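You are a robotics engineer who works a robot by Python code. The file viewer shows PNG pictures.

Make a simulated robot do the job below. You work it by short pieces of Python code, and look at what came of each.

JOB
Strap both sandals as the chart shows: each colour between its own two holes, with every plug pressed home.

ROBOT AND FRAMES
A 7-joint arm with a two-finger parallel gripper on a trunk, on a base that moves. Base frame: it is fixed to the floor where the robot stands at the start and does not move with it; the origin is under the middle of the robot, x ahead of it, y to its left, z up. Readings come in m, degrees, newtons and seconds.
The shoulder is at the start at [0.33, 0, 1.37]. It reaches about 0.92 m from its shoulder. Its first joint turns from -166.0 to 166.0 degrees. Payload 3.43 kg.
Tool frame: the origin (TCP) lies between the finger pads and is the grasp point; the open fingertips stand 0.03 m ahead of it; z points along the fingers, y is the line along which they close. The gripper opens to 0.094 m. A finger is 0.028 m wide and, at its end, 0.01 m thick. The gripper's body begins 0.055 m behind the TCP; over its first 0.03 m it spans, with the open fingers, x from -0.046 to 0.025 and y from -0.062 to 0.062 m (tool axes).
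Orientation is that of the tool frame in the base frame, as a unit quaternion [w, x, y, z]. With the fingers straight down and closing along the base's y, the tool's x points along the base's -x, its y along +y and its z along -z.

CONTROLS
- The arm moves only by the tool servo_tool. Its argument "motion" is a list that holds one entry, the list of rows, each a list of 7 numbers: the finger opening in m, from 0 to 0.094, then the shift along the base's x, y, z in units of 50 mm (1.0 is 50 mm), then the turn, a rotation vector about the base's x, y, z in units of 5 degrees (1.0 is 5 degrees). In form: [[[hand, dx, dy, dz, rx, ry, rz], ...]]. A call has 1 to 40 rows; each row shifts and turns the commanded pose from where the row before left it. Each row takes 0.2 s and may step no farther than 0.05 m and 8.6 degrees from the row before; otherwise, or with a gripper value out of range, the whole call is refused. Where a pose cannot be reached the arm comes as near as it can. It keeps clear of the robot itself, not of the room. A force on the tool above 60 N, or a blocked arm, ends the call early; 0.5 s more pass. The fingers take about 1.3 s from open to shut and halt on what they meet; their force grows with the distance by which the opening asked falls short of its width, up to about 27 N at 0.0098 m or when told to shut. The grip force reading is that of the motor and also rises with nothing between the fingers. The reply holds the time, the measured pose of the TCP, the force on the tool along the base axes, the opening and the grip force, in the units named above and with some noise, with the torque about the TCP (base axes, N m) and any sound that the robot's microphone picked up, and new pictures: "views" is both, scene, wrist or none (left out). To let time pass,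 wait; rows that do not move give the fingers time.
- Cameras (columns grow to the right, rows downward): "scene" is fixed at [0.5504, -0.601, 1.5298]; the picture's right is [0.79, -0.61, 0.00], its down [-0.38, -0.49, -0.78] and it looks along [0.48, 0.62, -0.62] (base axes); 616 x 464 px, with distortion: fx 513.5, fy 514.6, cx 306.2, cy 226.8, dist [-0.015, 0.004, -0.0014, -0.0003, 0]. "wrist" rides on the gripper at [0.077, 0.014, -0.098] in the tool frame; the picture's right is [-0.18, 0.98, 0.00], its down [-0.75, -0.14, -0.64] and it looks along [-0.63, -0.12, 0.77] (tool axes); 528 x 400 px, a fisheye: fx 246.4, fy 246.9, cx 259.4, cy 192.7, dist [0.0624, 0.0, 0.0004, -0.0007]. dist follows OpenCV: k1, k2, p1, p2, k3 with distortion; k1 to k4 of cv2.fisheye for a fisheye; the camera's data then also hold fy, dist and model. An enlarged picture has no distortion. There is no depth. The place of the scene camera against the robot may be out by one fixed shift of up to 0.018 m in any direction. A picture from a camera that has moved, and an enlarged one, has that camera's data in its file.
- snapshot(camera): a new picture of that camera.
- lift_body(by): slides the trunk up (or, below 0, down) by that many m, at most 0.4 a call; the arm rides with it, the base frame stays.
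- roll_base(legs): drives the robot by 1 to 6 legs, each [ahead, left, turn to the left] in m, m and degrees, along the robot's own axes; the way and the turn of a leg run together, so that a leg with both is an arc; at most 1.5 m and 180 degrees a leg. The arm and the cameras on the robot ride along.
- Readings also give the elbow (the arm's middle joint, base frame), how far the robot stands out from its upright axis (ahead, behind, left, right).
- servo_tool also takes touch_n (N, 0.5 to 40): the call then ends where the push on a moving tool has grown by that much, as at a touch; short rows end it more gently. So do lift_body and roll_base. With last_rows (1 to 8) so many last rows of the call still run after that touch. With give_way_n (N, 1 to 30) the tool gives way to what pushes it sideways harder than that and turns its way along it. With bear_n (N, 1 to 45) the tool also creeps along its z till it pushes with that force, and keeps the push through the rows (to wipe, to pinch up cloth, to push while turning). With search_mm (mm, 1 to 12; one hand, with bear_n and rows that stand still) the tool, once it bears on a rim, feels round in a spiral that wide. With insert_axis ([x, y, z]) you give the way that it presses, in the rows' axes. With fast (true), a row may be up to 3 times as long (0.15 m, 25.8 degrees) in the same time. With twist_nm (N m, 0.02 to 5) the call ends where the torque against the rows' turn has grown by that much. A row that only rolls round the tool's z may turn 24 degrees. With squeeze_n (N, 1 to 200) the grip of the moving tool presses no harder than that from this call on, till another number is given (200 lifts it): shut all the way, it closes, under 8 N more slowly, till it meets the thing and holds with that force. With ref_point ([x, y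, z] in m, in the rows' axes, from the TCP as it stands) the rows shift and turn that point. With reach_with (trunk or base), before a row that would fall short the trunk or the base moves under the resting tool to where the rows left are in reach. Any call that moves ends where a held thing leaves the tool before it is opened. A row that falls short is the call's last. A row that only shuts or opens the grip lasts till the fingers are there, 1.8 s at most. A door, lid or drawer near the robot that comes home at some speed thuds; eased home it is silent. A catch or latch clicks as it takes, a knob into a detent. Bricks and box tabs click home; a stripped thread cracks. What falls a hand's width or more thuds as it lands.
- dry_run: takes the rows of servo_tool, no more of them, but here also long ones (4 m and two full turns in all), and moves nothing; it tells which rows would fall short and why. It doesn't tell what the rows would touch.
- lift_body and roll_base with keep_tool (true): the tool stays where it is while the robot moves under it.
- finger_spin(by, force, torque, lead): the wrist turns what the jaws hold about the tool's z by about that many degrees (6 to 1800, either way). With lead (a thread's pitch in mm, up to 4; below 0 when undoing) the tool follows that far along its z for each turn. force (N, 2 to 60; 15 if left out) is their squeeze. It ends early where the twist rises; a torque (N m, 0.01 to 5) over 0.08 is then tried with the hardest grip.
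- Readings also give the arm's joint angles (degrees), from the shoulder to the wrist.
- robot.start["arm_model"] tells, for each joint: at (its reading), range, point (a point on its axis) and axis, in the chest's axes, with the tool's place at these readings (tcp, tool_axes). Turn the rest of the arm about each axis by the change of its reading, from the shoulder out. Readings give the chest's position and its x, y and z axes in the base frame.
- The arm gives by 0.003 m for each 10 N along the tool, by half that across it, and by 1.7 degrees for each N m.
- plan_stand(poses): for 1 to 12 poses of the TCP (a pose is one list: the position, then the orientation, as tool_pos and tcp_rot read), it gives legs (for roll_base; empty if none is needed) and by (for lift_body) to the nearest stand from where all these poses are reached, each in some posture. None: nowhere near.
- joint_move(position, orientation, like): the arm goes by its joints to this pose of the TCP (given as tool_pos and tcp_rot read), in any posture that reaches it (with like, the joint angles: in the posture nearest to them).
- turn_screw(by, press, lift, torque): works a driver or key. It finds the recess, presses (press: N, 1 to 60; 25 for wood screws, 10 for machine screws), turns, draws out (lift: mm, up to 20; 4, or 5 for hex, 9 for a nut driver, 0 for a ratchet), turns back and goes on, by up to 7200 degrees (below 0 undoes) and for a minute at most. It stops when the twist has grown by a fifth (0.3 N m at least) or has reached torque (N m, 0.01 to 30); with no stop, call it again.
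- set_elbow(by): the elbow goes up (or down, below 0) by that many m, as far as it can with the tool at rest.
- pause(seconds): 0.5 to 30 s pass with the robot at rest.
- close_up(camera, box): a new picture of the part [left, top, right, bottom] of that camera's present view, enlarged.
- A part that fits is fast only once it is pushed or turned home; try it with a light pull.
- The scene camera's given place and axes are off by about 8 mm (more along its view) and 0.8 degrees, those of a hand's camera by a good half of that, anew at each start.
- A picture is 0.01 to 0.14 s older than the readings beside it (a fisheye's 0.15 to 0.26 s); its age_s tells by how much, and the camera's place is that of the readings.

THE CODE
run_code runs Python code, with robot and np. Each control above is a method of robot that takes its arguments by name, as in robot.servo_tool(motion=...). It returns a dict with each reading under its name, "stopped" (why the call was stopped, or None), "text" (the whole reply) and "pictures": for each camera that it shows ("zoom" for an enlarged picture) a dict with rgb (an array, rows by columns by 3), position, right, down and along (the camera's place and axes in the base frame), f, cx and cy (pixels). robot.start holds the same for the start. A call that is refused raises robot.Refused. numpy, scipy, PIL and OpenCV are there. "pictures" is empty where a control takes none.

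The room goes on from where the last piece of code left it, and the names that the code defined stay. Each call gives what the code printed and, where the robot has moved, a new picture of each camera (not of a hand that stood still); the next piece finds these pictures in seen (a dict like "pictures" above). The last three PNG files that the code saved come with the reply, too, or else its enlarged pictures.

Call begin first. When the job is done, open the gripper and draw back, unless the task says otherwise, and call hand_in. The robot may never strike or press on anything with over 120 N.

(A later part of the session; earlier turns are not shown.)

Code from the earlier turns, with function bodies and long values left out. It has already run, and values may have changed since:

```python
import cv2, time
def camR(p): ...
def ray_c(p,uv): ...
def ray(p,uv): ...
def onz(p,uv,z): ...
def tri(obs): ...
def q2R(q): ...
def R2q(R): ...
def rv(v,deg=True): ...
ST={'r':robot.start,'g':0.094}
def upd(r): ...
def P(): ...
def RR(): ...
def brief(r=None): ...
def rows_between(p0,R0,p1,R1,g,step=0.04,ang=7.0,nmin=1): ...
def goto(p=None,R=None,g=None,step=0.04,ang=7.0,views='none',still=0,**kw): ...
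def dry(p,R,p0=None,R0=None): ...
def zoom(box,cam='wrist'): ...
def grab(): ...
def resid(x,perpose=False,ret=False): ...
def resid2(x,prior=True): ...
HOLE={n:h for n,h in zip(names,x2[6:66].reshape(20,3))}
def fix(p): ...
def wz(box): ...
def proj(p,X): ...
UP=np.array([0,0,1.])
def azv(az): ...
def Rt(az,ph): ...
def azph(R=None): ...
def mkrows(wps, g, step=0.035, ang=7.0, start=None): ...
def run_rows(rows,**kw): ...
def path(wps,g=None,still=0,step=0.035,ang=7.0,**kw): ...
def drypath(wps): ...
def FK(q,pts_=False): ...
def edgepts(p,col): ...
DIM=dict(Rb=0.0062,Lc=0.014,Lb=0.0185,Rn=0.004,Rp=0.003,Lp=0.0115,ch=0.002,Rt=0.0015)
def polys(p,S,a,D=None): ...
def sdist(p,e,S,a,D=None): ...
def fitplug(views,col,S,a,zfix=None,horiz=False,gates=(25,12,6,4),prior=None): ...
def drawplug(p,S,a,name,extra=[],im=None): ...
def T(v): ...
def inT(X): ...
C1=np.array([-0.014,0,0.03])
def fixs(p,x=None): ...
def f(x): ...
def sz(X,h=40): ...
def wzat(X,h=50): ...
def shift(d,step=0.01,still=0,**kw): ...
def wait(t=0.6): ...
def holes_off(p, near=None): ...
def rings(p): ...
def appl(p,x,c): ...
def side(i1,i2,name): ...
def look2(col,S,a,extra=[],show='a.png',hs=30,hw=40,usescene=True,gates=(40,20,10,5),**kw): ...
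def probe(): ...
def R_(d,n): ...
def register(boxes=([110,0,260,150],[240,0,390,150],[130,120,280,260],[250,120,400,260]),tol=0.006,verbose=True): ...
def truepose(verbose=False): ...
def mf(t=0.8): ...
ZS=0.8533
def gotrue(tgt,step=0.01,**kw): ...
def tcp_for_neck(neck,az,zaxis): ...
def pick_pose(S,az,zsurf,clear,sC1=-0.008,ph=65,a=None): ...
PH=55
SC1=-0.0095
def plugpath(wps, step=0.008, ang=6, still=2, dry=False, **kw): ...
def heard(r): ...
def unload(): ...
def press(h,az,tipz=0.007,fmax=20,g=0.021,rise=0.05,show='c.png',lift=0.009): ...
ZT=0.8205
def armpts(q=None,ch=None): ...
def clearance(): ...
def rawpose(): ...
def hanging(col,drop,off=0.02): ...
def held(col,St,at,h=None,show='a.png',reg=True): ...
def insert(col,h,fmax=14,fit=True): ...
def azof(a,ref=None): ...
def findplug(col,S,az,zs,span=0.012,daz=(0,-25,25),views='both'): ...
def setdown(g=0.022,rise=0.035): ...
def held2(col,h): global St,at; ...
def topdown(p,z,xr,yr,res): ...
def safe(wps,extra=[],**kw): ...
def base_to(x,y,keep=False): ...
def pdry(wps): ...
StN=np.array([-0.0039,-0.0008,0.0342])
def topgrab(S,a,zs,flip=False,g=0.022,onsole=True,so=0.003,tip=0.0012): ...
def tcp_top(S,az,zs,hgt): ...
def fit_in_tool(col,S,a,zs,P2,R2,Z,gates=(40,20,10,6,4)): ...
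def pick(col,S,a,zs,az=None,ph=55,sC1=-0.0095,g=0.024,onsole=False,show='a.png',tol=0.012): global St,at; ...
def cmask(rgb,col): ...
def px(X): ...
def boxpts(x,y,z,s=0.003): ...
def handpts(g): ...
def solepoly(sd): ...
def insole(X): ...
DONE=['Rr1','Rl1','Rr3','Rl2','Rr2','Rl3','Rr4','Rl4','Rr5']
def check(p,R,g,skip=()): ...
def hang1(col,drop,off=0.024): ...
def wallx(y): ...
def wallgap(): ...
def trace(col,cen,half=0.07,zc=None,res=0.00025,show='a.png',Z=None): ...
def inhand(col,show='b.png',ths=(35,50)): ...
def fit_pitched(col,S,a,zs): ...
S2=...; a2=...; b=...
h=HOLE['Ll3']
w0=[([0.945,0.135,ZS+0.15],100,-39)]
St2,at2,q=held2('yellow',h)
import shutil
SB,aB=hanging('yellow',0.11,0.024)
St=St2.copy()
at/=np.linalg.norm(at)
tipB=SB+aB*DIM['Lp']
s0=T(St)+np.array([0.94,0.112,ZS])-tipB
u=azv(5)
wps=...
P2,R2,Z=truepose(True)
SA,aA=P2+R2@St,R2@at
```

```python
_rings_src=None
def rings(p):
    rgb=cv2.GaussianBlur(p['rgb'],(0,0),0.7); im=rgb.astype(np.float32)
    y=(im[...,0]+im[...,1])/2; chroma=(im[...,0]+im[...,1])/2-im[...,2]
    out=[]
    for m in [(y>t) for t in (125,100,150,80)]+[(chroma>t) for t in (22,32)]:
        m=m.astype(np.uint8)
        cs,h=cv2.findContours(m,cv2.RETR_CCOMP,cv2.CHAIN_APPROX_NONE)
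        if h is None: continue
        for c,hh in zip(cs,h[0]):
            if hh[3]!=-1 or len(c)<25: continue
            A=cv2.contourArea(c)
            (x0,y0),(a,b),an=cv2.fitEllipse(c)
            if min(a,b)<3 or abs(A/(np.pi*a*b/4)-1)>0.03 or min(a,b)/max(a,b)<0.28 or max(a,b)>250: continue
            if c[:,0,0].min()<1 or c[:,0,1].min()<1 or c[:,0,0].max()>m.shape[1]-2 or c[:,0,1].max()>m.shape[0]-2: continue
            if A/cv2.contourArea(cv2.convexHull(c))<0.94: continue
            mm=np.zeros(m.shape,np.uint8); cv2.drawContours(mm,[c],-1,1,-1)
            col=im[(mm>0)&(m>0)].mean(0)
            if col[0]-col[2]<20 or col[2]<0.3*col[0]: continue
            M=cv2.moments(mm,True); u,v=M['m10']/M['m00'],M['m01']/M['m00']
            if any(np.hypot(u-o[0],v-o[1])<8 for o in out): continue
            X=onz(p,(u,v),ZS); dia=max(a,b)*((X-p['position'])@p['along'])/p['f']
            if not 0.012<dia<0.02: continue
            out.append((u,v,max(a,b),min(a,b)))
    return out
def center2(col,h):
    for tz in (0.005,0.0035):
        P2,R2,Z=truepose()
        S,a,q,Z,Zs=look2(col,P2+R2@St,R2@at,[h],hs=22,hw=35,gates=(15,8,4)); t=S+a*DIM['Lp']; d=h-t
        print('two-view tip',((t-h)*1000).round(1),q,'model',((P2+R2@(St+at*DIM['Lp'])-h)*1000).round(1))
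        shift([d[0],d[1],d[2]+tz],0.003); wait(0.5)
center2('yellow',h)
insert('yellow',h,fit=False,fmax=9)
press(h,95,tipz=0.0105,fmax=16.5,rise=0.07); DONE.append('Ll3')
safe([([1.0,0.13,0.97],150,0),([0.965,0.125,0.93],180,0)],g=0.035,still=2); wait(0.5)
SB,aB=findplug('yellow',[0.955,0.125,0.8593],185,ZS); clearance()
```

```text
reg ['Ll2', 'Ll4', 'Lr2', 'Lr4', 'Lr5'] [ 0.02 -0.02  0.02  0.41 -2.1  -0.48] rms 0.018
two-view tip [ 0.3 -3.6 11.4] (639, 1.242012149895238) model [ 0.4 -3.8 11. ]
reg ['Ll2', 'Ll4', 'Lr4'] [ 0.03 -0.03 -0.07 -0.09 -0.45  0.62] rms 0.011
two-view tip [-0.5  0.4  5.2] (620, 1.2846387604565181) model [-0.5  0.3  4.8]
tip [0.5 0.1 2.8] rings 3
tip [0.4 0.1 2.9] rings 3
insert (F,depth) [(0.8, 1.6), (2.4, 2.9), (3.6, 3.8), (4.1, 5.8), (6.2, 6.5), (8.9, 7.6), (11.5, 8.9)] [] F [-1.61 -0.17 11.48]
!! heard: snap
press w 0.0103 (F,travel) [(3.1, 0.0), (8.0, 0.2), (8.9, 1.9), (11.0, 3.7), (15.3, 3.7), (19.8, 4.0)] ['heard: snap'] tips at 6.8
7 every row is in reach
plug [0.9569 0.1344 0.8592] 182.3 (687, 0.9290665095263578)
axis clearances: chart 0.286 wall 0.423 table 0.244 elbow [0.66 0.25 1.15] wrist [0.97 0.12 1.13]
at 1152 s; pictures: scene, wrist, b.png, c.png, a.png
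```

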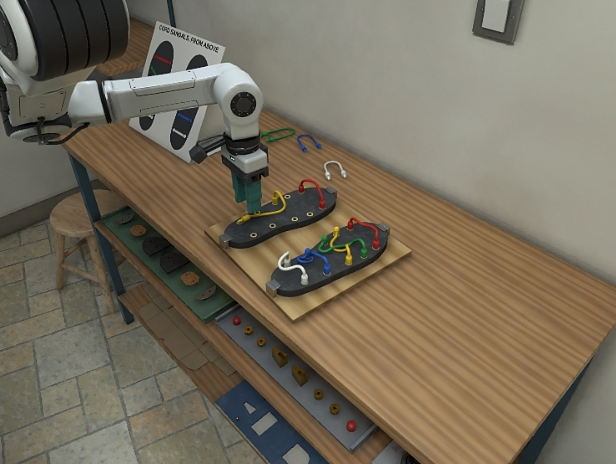

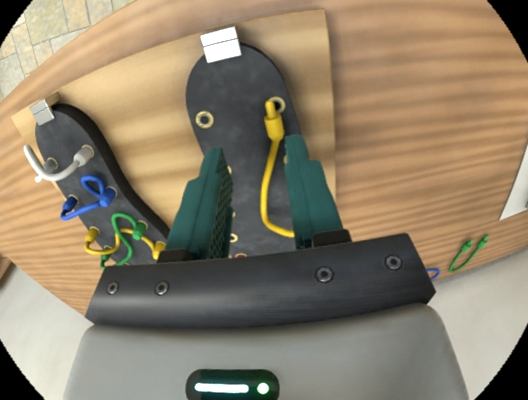

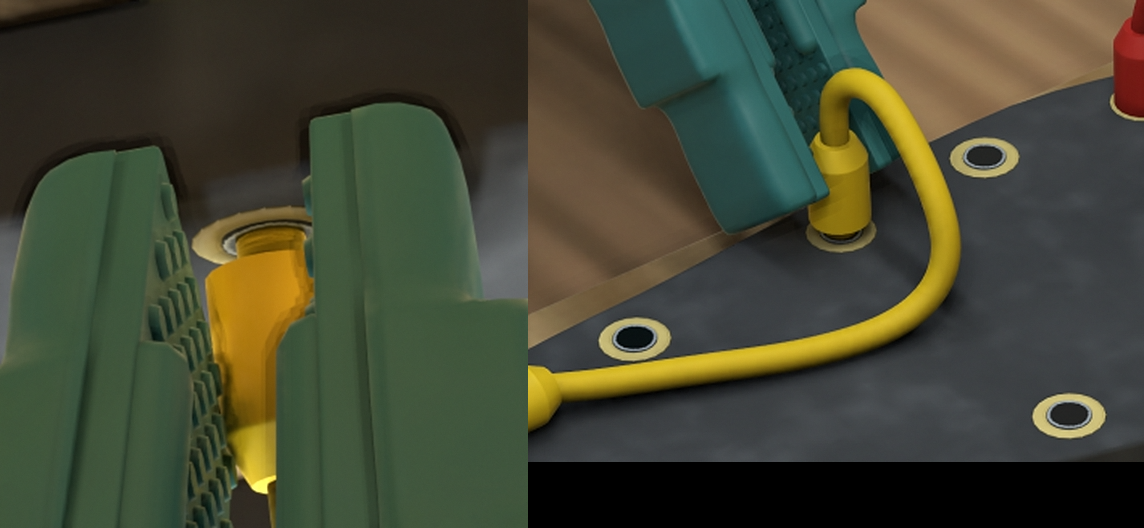

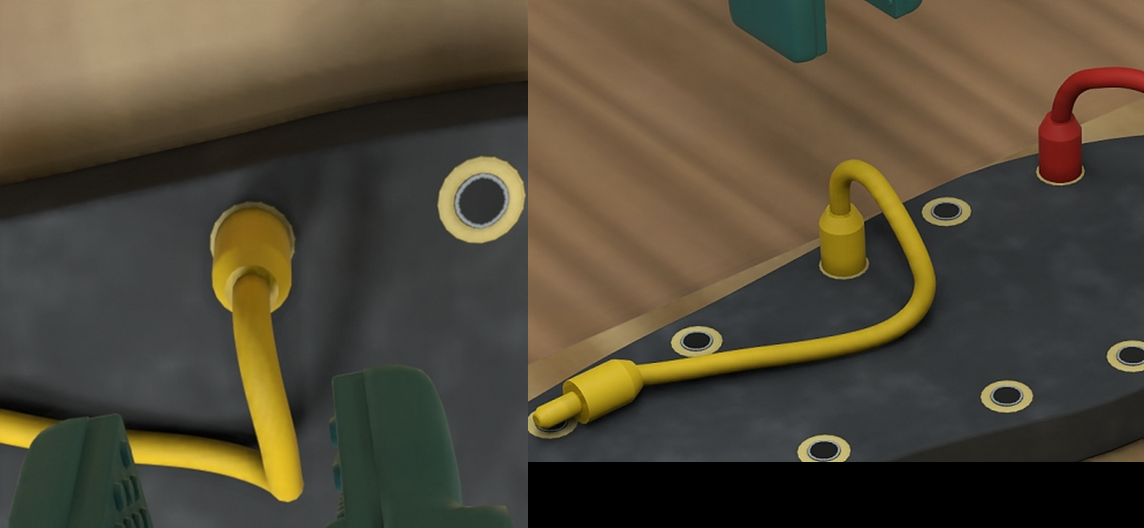

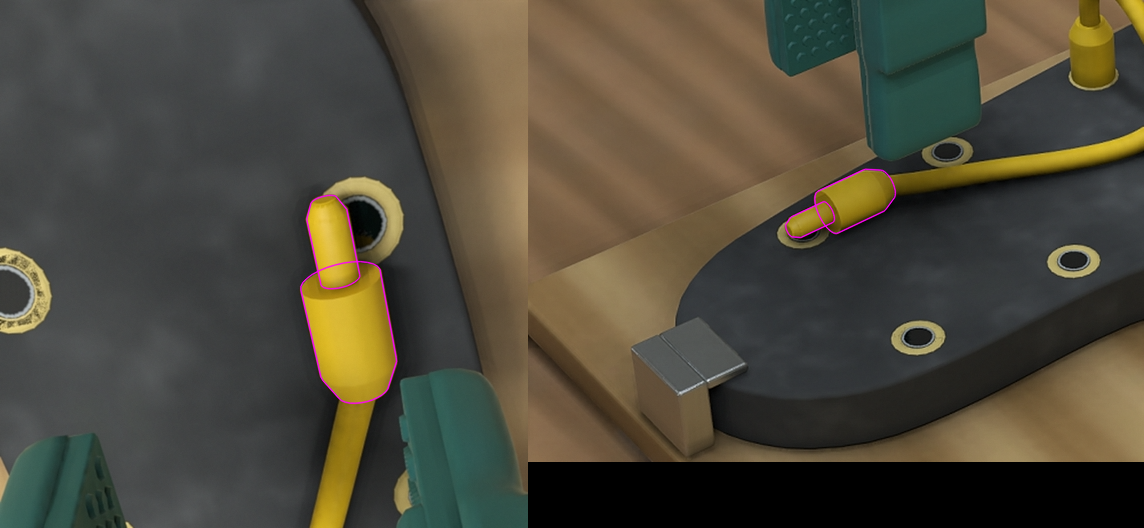

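```python
import inspect
print(P(), azph())
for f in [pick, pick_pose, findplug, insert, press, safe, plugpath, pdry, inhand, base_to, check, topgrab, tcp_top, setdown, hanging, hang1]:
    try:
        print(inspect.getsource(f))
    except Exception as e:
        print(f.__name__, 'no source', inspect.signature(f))
r=robot.snapshot(camera='scene'); r=robot.snapshot(camera='wrist')
```

```text
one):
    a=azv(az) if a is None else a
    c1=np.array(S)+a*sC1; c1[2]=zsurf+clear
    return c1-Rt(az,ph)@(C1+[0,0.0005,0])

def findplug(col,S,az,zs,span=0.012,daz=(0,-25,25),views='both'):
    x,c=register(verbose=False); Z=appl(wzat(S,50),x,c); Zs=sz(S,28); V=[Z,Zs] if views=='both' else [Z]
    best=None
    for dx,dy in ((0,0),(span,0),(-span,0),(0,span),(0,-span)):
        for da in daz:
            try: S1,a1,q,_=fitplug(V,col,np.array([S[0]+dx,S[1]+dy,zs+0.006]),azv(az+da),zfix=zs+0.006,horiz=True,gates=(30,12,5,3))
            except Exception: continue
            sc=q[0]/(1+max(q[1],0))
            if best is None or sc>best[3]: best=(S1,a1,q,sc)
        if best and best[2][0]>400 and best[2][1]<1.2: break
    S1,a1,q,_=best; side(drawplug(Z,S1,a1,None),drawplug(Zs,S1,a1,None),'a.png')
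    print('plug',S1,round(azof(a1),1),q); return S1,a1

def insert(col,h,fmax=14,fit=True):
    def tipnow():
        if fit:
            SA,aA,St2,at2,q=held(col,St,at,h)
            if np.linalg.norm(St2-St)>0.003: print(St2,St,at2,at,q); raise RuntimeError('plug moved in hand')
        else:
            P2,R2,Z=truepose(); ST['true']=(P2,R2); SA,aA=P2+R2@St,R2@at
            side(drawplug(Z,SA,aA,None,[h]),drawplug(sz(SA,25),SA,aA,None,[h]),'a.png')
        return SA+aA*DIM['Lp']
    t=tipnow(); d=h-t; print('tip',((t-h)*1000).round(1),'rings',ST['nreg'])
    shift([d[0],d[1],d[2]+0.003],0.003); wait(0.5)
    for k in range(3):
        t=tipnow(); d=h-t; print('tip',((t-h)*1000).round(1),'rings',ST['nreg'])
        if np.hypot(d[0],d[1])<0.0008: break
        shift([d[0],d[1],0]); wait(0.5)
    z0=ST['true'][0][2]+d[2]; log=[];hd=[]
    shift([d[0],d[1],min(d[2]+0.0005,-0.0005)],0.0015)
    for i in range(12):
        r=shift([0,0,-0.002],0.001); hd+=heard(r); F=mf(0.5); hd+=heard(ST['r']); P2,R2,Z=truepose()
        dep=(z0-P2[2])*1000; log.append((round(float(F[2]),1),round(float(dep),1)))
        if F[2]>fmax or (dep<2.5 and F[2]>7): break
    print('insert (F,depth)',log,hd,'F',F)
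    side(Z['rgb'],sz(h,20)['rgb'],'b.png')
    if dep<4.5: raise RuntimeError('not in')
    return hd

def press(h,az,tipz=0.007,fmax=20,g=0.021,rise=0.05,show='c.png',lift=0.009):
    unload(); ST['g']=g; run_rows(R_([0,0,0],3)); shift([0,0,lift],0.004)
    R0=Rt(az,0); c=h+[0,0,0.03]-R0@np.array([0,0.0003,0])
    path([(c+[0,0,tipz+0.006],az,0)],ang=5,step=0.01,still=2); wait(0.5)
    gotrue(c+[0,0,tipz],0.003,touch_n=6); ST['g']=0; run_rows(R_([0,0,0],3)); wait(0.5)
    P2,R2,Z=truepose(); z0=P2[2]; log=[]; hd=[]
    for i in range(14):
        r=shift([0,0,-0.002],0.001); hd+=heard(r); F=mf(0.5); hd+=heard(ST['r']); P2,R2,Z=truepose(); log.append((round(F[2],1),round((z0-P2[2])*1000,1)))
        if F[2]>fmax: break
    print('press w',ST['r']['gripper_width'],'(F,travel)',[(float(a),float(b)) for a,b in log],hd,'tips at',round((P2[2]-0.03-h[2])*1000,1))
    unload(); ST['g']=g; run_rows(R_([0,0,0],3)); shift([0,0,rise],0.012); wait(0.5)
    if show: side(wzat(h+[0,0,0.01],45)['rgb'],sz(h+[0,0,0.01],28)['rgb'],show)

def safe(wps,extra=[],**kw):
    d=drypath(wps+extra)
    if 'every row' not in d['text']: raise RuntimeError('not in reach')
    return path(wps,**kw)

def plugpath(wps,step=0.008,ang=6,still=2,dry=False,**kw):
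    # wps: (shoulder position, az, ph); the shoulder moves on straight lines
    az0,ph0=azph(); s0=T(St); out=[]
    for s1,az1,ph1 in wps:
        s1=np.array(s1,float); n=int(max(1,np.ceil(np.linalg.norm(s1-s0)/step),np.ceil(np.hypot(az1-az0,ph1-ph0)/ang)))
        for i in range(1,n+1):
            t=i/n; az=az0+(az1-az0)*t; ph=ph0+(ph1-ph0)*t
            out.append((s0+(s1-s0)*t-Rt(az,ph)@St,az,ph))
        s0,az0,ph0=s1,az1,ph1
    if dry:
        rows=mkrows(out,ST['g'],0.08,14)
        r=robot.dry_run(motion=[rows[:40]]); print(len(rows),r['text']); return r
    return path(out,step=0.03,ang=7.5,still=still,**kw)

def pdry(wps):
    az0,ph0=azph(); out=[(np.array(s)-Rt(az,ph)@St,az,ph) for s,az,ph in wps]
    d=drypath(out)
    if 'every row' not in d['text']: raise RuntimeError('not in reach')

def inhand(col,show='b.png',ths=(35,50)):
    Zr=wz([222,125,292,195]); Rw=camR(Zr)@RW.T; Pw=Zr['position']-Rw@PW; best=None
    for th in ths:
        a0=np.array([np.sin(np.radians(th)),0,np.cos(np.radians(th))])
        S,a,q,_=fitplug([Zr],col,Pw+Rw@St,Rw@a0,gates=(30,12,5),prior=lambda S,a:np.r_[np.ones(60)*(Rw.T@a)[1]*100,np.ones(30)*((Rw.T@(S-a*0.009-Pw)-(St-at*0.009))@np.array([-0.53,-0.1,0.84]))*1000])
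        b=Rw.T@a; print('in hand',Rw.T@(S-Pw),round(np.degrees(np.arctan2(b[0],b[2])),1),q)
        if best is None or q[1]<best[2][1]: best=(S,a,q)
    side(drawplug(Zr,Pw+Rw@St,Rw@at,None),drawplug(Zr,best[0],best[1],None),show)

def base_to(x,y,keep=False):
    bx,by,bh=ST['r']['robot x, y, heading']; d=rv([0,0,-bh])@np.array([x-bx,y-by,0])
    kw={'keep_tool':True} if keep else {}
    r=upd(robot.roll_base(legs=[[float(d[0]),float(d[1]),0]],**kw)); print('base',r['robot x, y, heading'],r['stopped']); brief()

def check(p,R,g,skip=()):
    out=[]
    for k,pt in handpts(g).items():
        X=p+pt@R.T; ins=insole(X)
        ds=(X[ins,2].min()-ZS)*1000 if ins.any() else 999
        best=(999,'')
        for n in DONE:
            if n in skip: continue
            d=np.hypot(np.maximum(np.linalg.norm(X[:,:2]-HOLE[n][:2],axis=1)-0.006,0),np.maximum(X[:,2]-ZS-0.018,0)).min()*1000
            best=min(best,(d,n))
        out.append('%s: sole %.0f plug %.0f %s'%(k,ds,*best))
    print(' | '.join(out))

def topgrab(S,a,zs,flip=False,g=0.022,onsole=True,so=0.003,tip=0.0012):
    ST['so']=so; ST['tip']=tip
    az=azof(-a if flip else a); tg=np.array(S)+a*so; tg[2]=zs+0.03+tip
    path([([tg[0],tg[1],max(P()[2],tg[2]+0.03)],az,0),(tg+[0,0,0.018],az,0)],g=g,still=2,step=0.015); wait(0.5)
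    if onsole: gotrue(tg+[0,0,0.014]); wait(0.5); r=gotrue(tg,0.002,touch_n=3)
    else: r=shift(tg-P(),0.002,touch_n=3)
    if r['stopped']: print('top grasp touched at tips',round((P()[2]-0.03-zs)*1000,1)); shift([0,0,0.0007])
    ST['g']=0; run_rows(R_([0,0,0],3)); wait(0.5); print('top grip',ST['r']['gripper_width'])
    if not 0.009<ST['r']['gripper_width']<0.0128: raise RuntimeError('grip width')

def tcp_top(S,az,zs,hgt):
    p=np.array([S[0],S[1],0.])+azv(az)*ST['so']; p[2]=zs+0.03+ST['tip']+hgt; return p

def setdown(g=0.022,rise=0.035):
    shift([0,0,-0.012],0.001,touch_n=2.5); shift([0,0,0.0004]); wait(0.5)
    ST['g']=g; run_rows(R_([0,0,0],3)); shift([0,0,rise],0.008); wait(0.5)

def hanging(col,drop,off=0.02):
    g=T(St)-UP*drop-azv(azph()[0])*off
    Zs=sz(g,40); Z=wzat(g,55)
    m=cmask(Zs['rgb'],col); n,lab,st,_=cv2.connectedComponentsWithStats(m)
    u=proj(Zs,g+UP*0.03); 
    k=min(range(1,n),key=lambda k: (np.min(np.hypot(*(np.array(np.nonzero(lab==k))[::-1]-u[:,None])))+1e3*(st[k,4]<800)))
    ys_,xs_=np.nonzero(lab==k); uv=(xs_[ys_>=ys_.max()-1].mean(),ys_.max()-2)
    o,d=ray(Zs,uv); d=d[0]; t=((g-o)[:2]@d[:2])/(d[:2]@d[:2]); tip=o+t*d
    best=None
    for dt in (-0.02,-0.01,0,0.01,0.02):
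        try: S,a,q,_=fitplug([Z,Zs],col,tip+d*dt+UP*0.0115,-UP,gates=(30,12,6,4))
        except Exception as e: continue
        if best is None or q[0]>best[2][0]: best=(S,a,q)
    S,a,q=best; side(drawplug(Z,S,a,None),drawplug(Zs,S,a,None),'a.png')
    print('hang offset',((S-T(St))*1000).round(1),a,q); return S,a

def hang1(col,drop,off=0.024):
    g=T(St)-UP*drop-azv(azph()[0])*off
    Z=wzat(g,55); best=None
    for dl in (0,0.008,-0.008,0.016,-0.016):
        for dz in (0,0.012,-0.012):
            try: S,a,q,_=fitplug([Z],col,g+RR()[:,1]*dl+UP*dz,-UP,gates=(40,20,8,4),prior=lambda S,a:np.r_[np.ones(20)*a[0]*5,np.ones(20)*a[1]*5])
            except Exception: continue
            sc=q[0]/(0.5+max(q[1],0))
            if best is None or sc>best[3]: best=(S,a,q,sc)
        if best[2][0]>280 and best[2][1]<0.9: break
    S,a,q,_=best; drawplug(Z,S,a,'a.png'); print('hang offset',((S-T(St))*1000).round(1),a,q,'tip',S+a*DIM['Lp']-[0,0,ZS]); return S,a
at 1152 s; pictures: none, as the robot has not moved
```

```python
print(P(), azph())
from PIL import Image
r=robot.snapshot(camera='scene'); Image.fromarray(r['pictures']['scene']['rgb']).resize((1232,928),Image.LANCZOS).save('a.png')
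r=robot.snapshot(camera='wrist'); Image.fromarray(r['pictures']['wrist']['rgb']).resize((1056,800),Image.LANCZOS).save('b.png')
```

```text
[0.9663 0.1237 0.928 ] (np.float64(179.7710456810376), np.float64(0.11413407084507253))
at 1152 s; pictures: a.png, b.png
```

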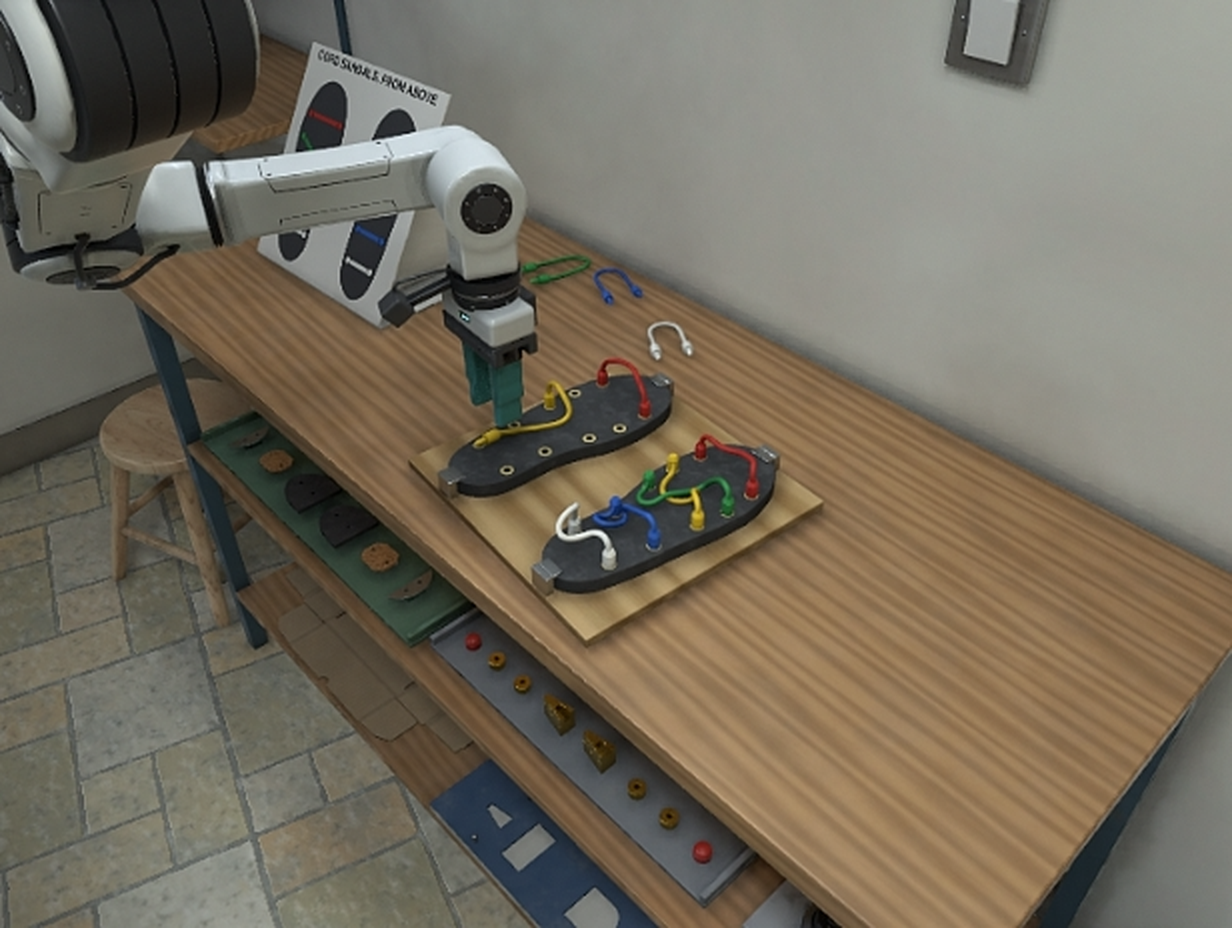

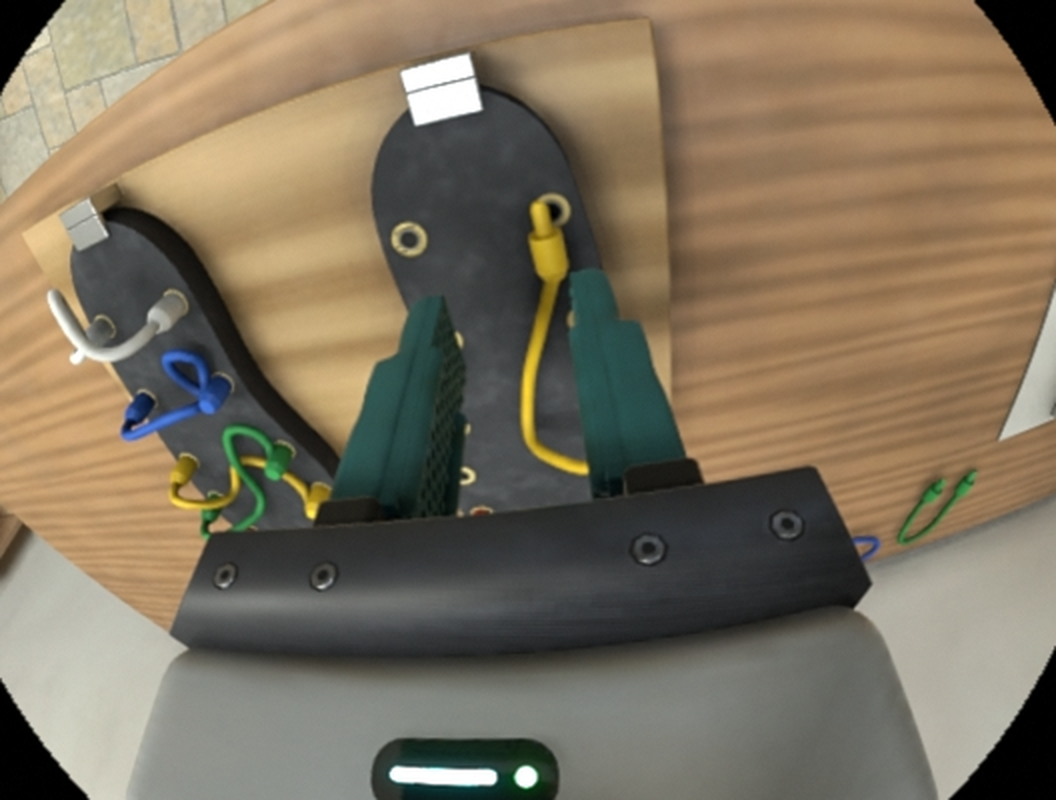

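```python
path([(P()+[0,0,0.04],180,0)],still=1)
base_to(0.38,0.07,keep=True)
az=176
pB=pick_pose(SB,az,ZS,0.0,SC1,PH,aB); print(pB); check(pB,Rt(az,PH),0.024)
d=drypath([(pB+[0,0,.07],az,20),(pB+[0,0,.05],az,PH),(pB,az,PH),(pB+[0,0,.05],az,PH),(HOLE['Lr2']+[-0.03,0,0.06]-Rt(220,0)@StN,220,0),(HOLE['Lr2']+[0,0,0.022]-Rt(266,-35)@StN,266,-35),(HOLE['Lr2']-Rt(266,-35)@StN,266,-35)])
clearance()
```

```text
base [0.381, 0.0772, 0.6] None
t 1156.4 pos [0.9667, 0.1235, 0.9699] q [0.002, -0.002, 1.0, 0.001] F [0.6, 0.0, -0.5] w 0.0351 gf 0.1 J [-92.4, 50.1, 107.8, 130.5, -48.5, -103.7, -39.1] stop None
[0.9829 0.1331 0.882 ]
fingers: sole 0 plug 28 Ll3 | body: sole 39 plug 21 Ll3 | box: sole 31 plug 19 Ll3 | wrist: sole 59 plug 44 Ll1 | cam: sole 138 plug 120 Ll3
19 every row is in reach
axis clearances: chart 0.203 wall 0.424 table 0.285 elbow [0.74 0.35 1.12] wrist [0.97 0.12 1.18]
at 1156 s; pictures: scene, wrist
```

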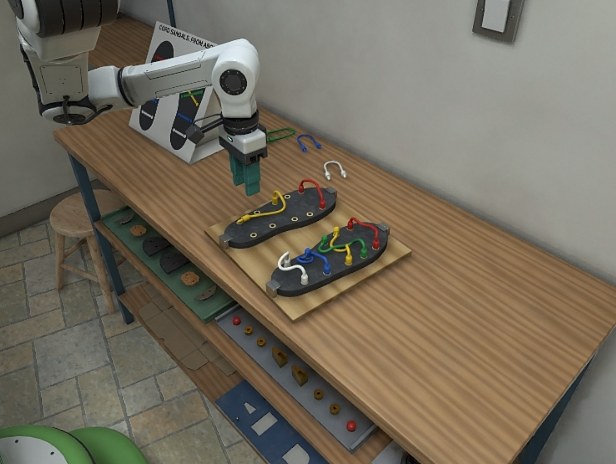

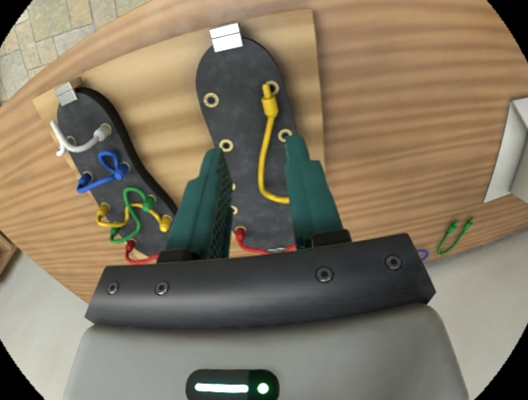

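```python
safe([(pB+[0,0,.07],az,20),(pB+[0,0,.045],az,PH)],[(pB,az,PH)],g=0.024,still=1); clearance()
pick('yellow',SB,aB,ZS,az=176)
brief()
```

```text
6 every row is in reach
axis clearances: chart 0.167 wall 0.240 table 0.185 elbow [0.94 0.32 1.2 ] wrist [1.15 0.12 1.05]
hover fit [0.9563 0.1354 0.8581] moved [-0.6  1.  -1.1] 182.5 (541, 0.6727309987404401)
STOPPED stopped in row 10: the force on the tool changed by as much as was asked; the commanded pose now lies on the row's line, as far along as the tool got
touch True C1 height -1.7 s(C1) -8.5 lateral 2.0 yaw 11.4 (486, 0.8239727625441337)
STOPPED stopped in row 5: the force on the tool changed by as much as was asked; the commanded pose now lies on the row's line, as far along as the tool got
touch True C1 height -2.3 s(C1) -10.0 lateral -0.4 yaw 11.4 (593, 0.7116856437690775)
grip 0.0106 [-0.0036 -0.0008  0.0346] [0.5746 0.     0.8184]
t 1171.0 pos [0.9838, 0.1359, 0.8814] q [-0.459, 0.031, 0.888, 0.019] F [-0.1, 0.2, -0.3] w 0.0106 gf 27.8 J [-49.9, 62.6, 121.6, 71.6, -95.0, -102.9, -26.1] stop None
at 1171 s; pictures: scene, wrist, a.png
```

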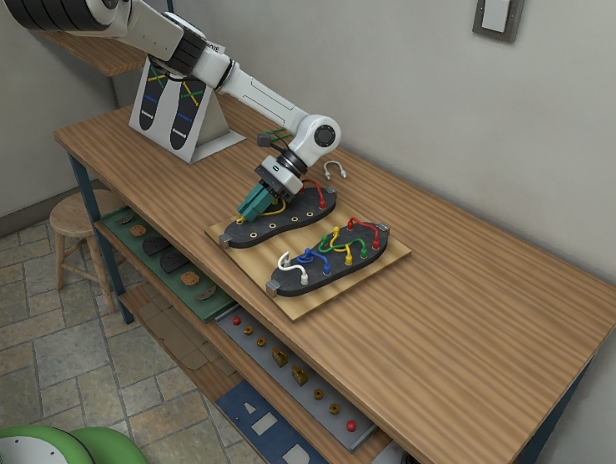

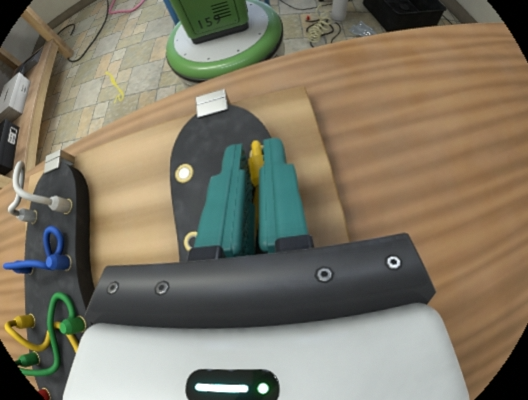

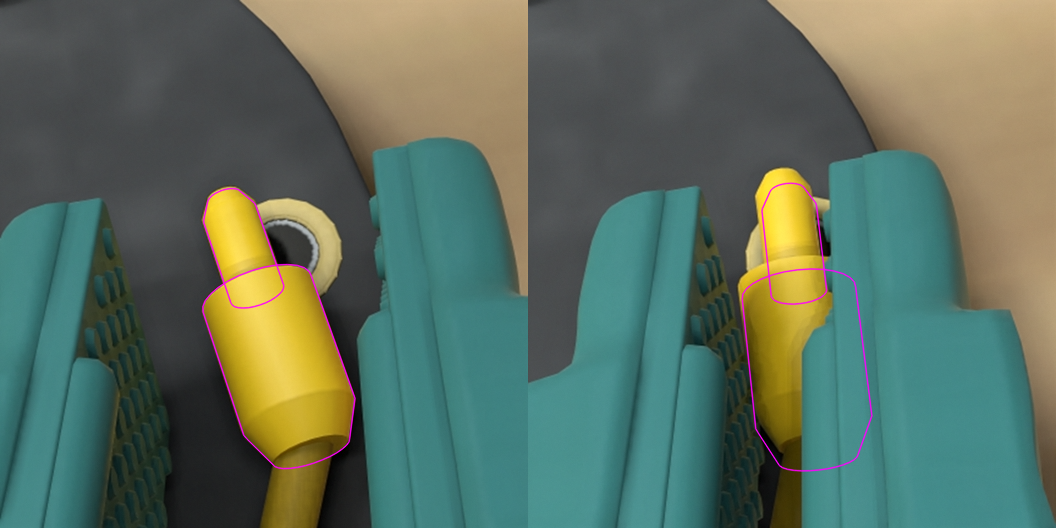

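```python
plugpath([(T(St)+[0.003,0,0.03],176,PH)]); wait(0.5); brief()
inhand('yellow')
```

```text
t 1173.0 pos [0.9871, 0.136, 0.9099] q [-0.461, 0.033, 0.887, 0.016] F [-0.1, 0.4, -0.7] w 0.0106 gf 26.5 J [-51.5, 64.6, 120.1, 75.9, -96.4, -105.2, -28.2] stop None
in hand [-0.0033 -0.0011  0.037 ] 37.4 (503, 1.1401327906078331)
in hand [-0.0033 -0.0012  0.037 ] 37.5 (505, 1.1903900276799344)
at 1173 s; pictures: scene, wrist, b.png
```

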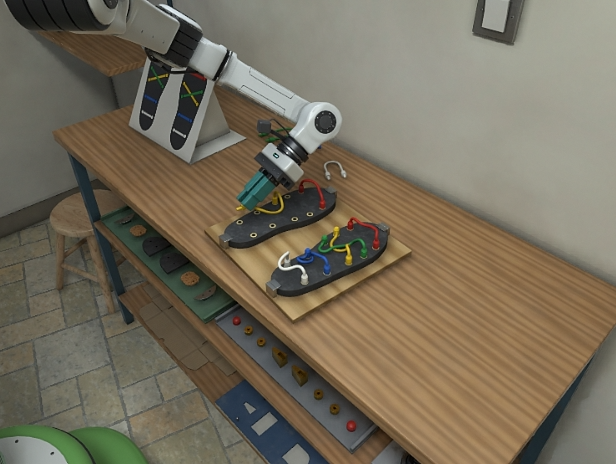

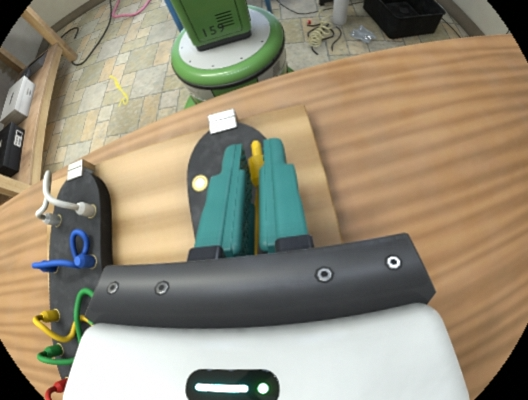

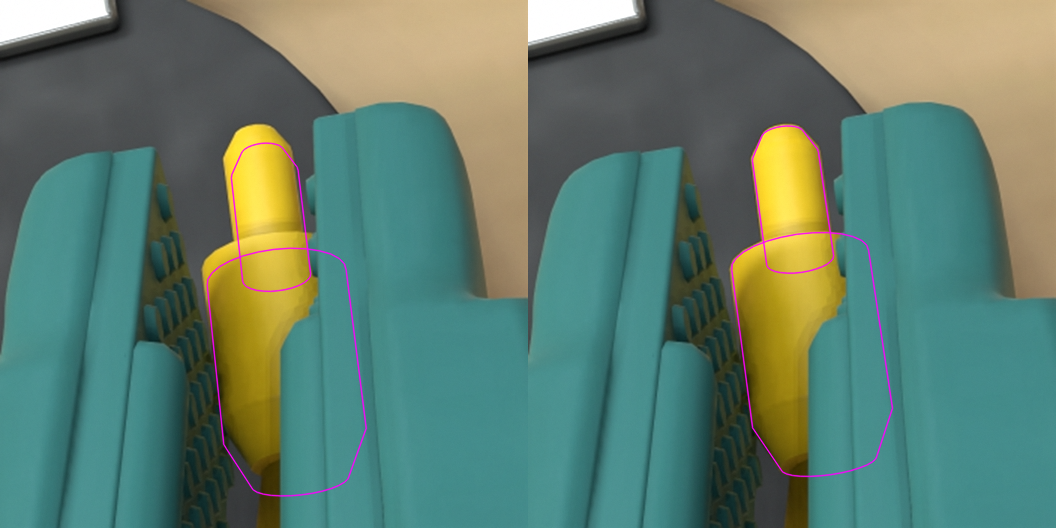

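```python
St=np.array([-0.0033,-0.001,0.0368]); at=np.array([np.sin(np.radians(36.5)),0,np.cos(np.radians(36.5))])
h=HOLE['Lr2']
w=[(np.array([0.985,0.12,ZS+0.06]),180,20),(np.array([1.01,0.09,ZS+0.06]),195,-30)]
pdry(w+[(h+[-0.02,0,0.05],240,-35),(h+[0,0,0.022],266,-35)])
plugpath(w); wait(0.5); brief(); clearance()
s2,a2,q=held2('yellow',h)
```

```text
13 every row is in reach
t 1177.0 pos [0.9889, 0.0861, 0.9462] q [0.255, -0.129, 0.958, 0.033] F [-0.6, 0.7, -0.7] w 0.0106 gf 27.2 J [-75.6, 63.4, 126.5, 139.7, -16.2, -88.7, -88.3] stop None
axis clearances: chart 0.186 wall 0.467 table 0.242 elbow [0.82 0.38 1.18] wrist [0.89 0.06 1.12]
reg ['Ll2', 'Ll4', 'Ll5', 'Lr2', 'Lr3', 'Lr4', 'Lr5'] [-0.11 -0.03  0.03  0.51  0.03 -1.12] rms 0.028
reg ['Ll2', 'Ll4', 'Ll5', 'Lr2', 'Lr3', 'Lr4', 'Lr5'] [-0.1  -0.04  0.03  0.5   0.02 -1.12] rms 0.026
St [-0.0033 -0.001   0.0368] -> [-0.006  -0.0018  0.042 ] at [0.5948 0.     0.8039] -> [0.6611 0.0104 0.7502] (425, 1.1199921897002252) tip [-71.3  19.8  47. ] [-0.1995 -0.0453 -0.9789]
at 1177 s; pictures: scene, wrist, a.png
```

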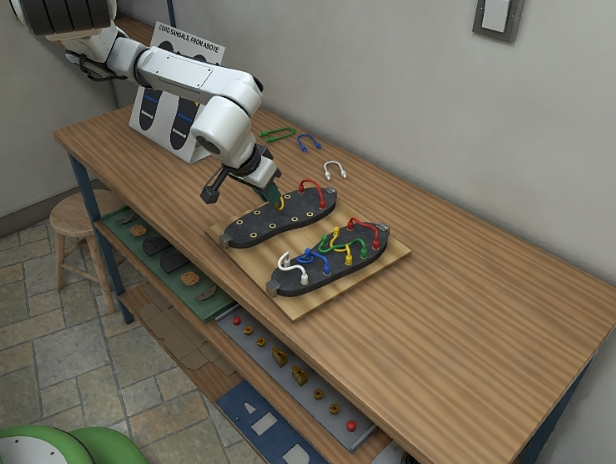

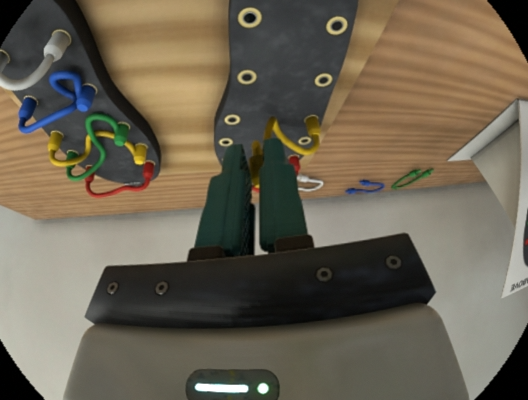

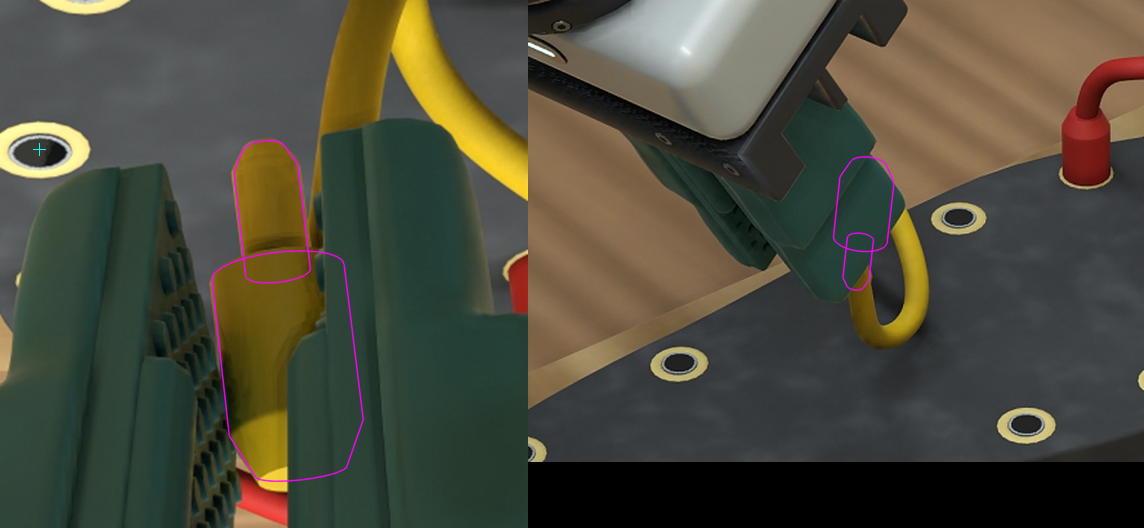

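```python
pI=h-Rt(266,-36)@St; check(pI,Rt(266,-36),0.011); check(pI+[0,0,0.004],Rt(266,-36),0.011)
w=[(h+[-0.035,0.005,0.06],230,-36),(h+[0,0,0.04],266,-36),(h+[0,0,0.022],266,-36)]
pdry(w); plugpath(w); wait(0.5); brief(); clearance()
P2,R2,Z=truepose(True); side(drawplug(Z,P2+R2@St,R2@at,None,[h]),sz(h,40)['rgb'],'a.png')
```

```text
fingers: sole 0 plug 15 Lr1 | body: sole 57 plug 39 Rl1 | box: sole 139 plug 89 Rl2 | wrist: sole 93 plug 78 Rl3 | cam: sole 41 plug 28 Rr2
fingers: sole 4 plug 15 Lr1 | body: sole 61 plug 43 Rl1 | box: sole 143 plug 92 Rl2 | wrist: sole 97 plug 82 Rl3 | cam: sole 45 plug 32 Rr2
7 every row is in reach
t 1181.3 pos [1.0814, 0.0458, 0.9013] q [0.228, -0.647, 0.698, 0.206] F [0.0, 0.3, -0.6] w 0.0106 gf 27.1 J [-36.2, 57.6, 106.1, 97.1, -38.7, -112.4, -151.9] stop None
axis clearances: chart 0.237 wall 0.316 table 0.192 elbow [0.98 0.23 1.16] wrist [ 1.07 -0.08  1.07]
reg ['Ll4', 'Lr2', 'Lr3', 'Lr4'] [-0.05 -0.05 -0.04  1.19  0.45  0.04] rms 0.011
at 1181 s; pictures: scene, wrist, a.png
```

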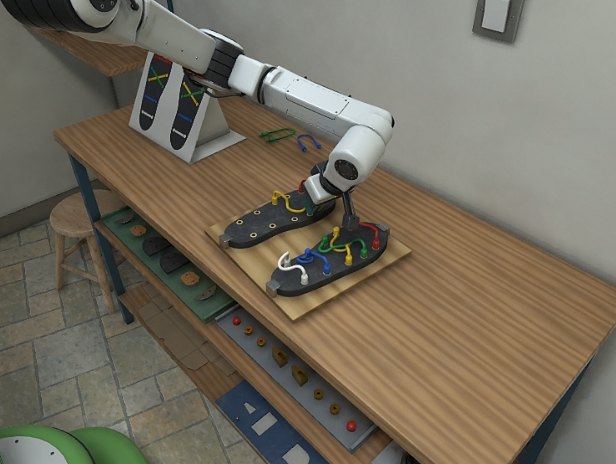

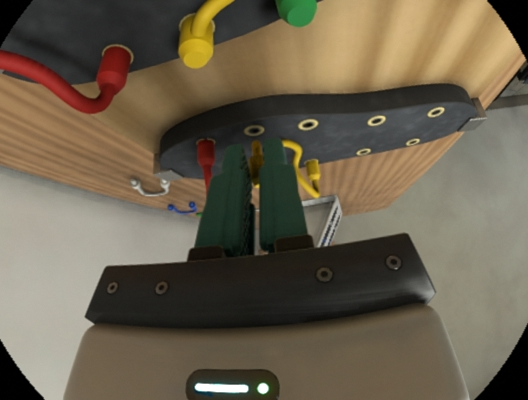

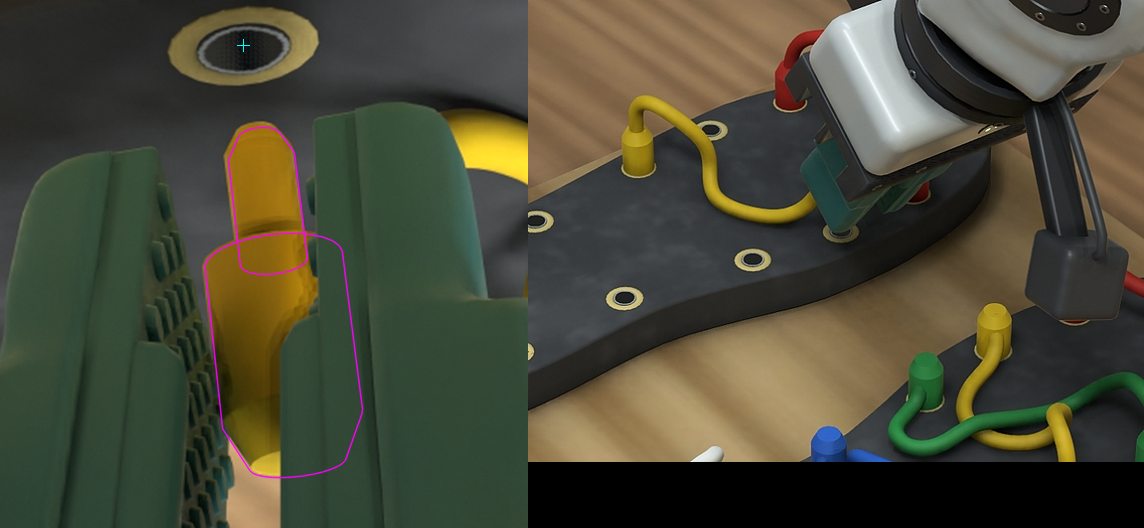

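```python
St=St+np.array([0,-0.0002,0])
hd=insert('yellow',h,fit=False,fmax=6.5); brief()
```

```text
tip [-0.3 -0.8  9.3] rings 4
tip [-0.  -0.7  2.9] rings 3
insert (F,depth) [(0.3, 0.2), (1.8, 2.1), (4.4, 3.7), (3.4, 5.8), (8.5, 7.0)] [] F [1.18 2.8  8.52]
t 1189.1 pos [1.0822, 0.0478, 0.8856] q [0.233, -0.647, 0.695, 0.211] F [1.3, 3.0, 7.4] w 0.0106 gf 27.5 J [-35.4, 57.1, 107.4, 94.7, -38.1, -110.6, -152.2] stop None
at 1189 s; pictures: scene, wrist, a.png, b.png
```

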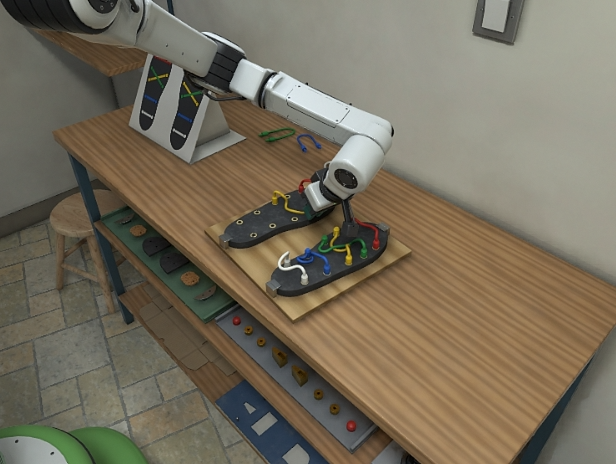

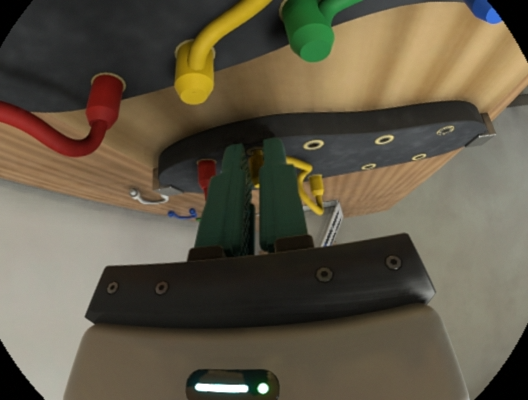

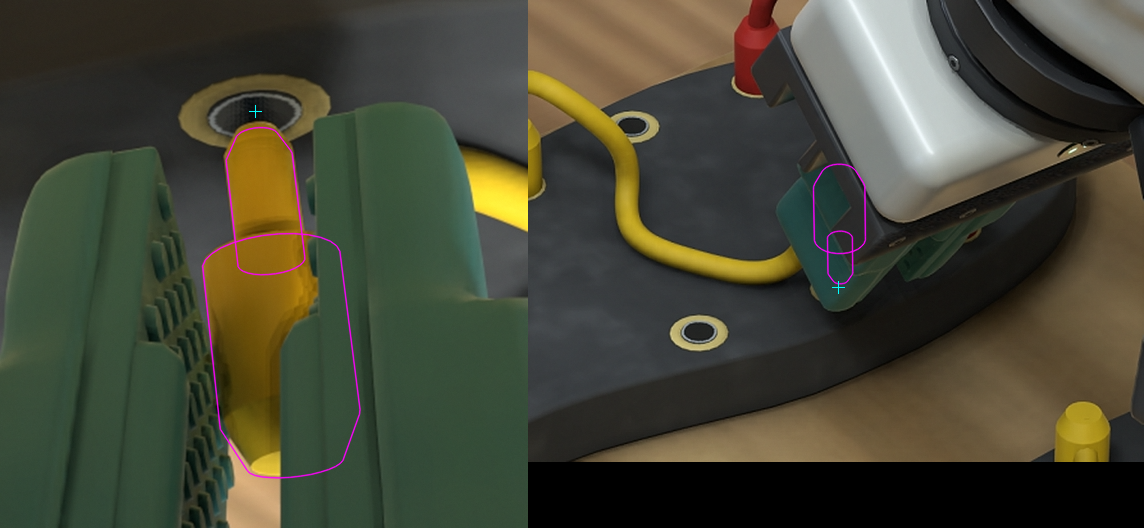

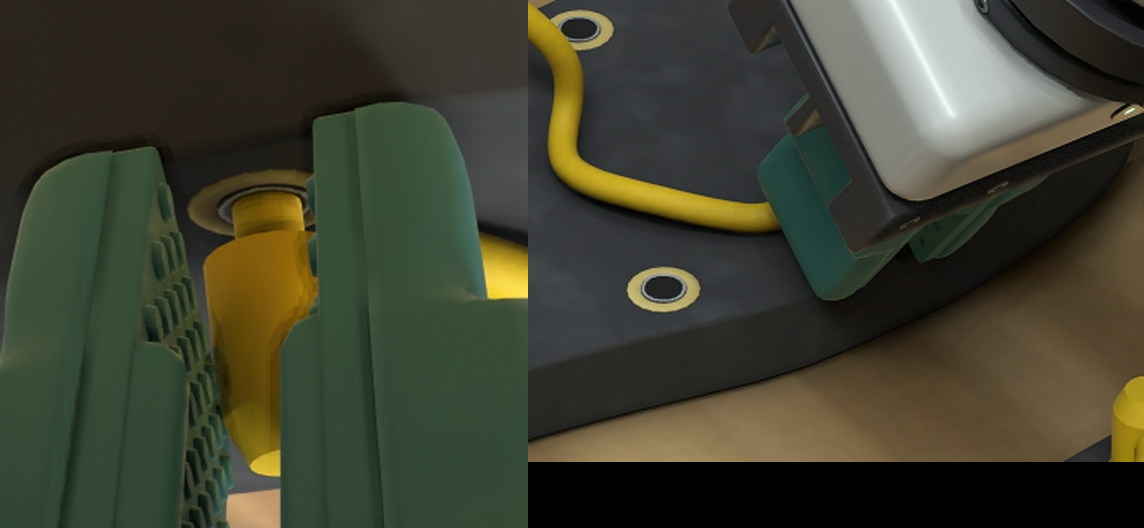

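```python
press(h,262,tipz=0.011,fmax=16.5,rise=0.07); brief()
```

```text
press w 0.0105 (F,travel) [(3.0, 0.0), (8.2, 0.3), (11.7, 1.4), (9.8, 3.8), (11.0, 5.4), (14.2, 5.5), (19.6, 5.5)] ['heard: snap'] tips at 5.8
t 1210.9 pos [1.0846, 0.0698, 0.959] q [0.001, -0.655, 0.755, 0.003] F [0.4, 0.6, 0.6] w 0.0208 gf 0.1 J [-61.2, 60.4, 100.4, 108.7, -58.8, -90.8, -131.5] stop None
at 1211 s; pictures: scene, wrist, c.png
```

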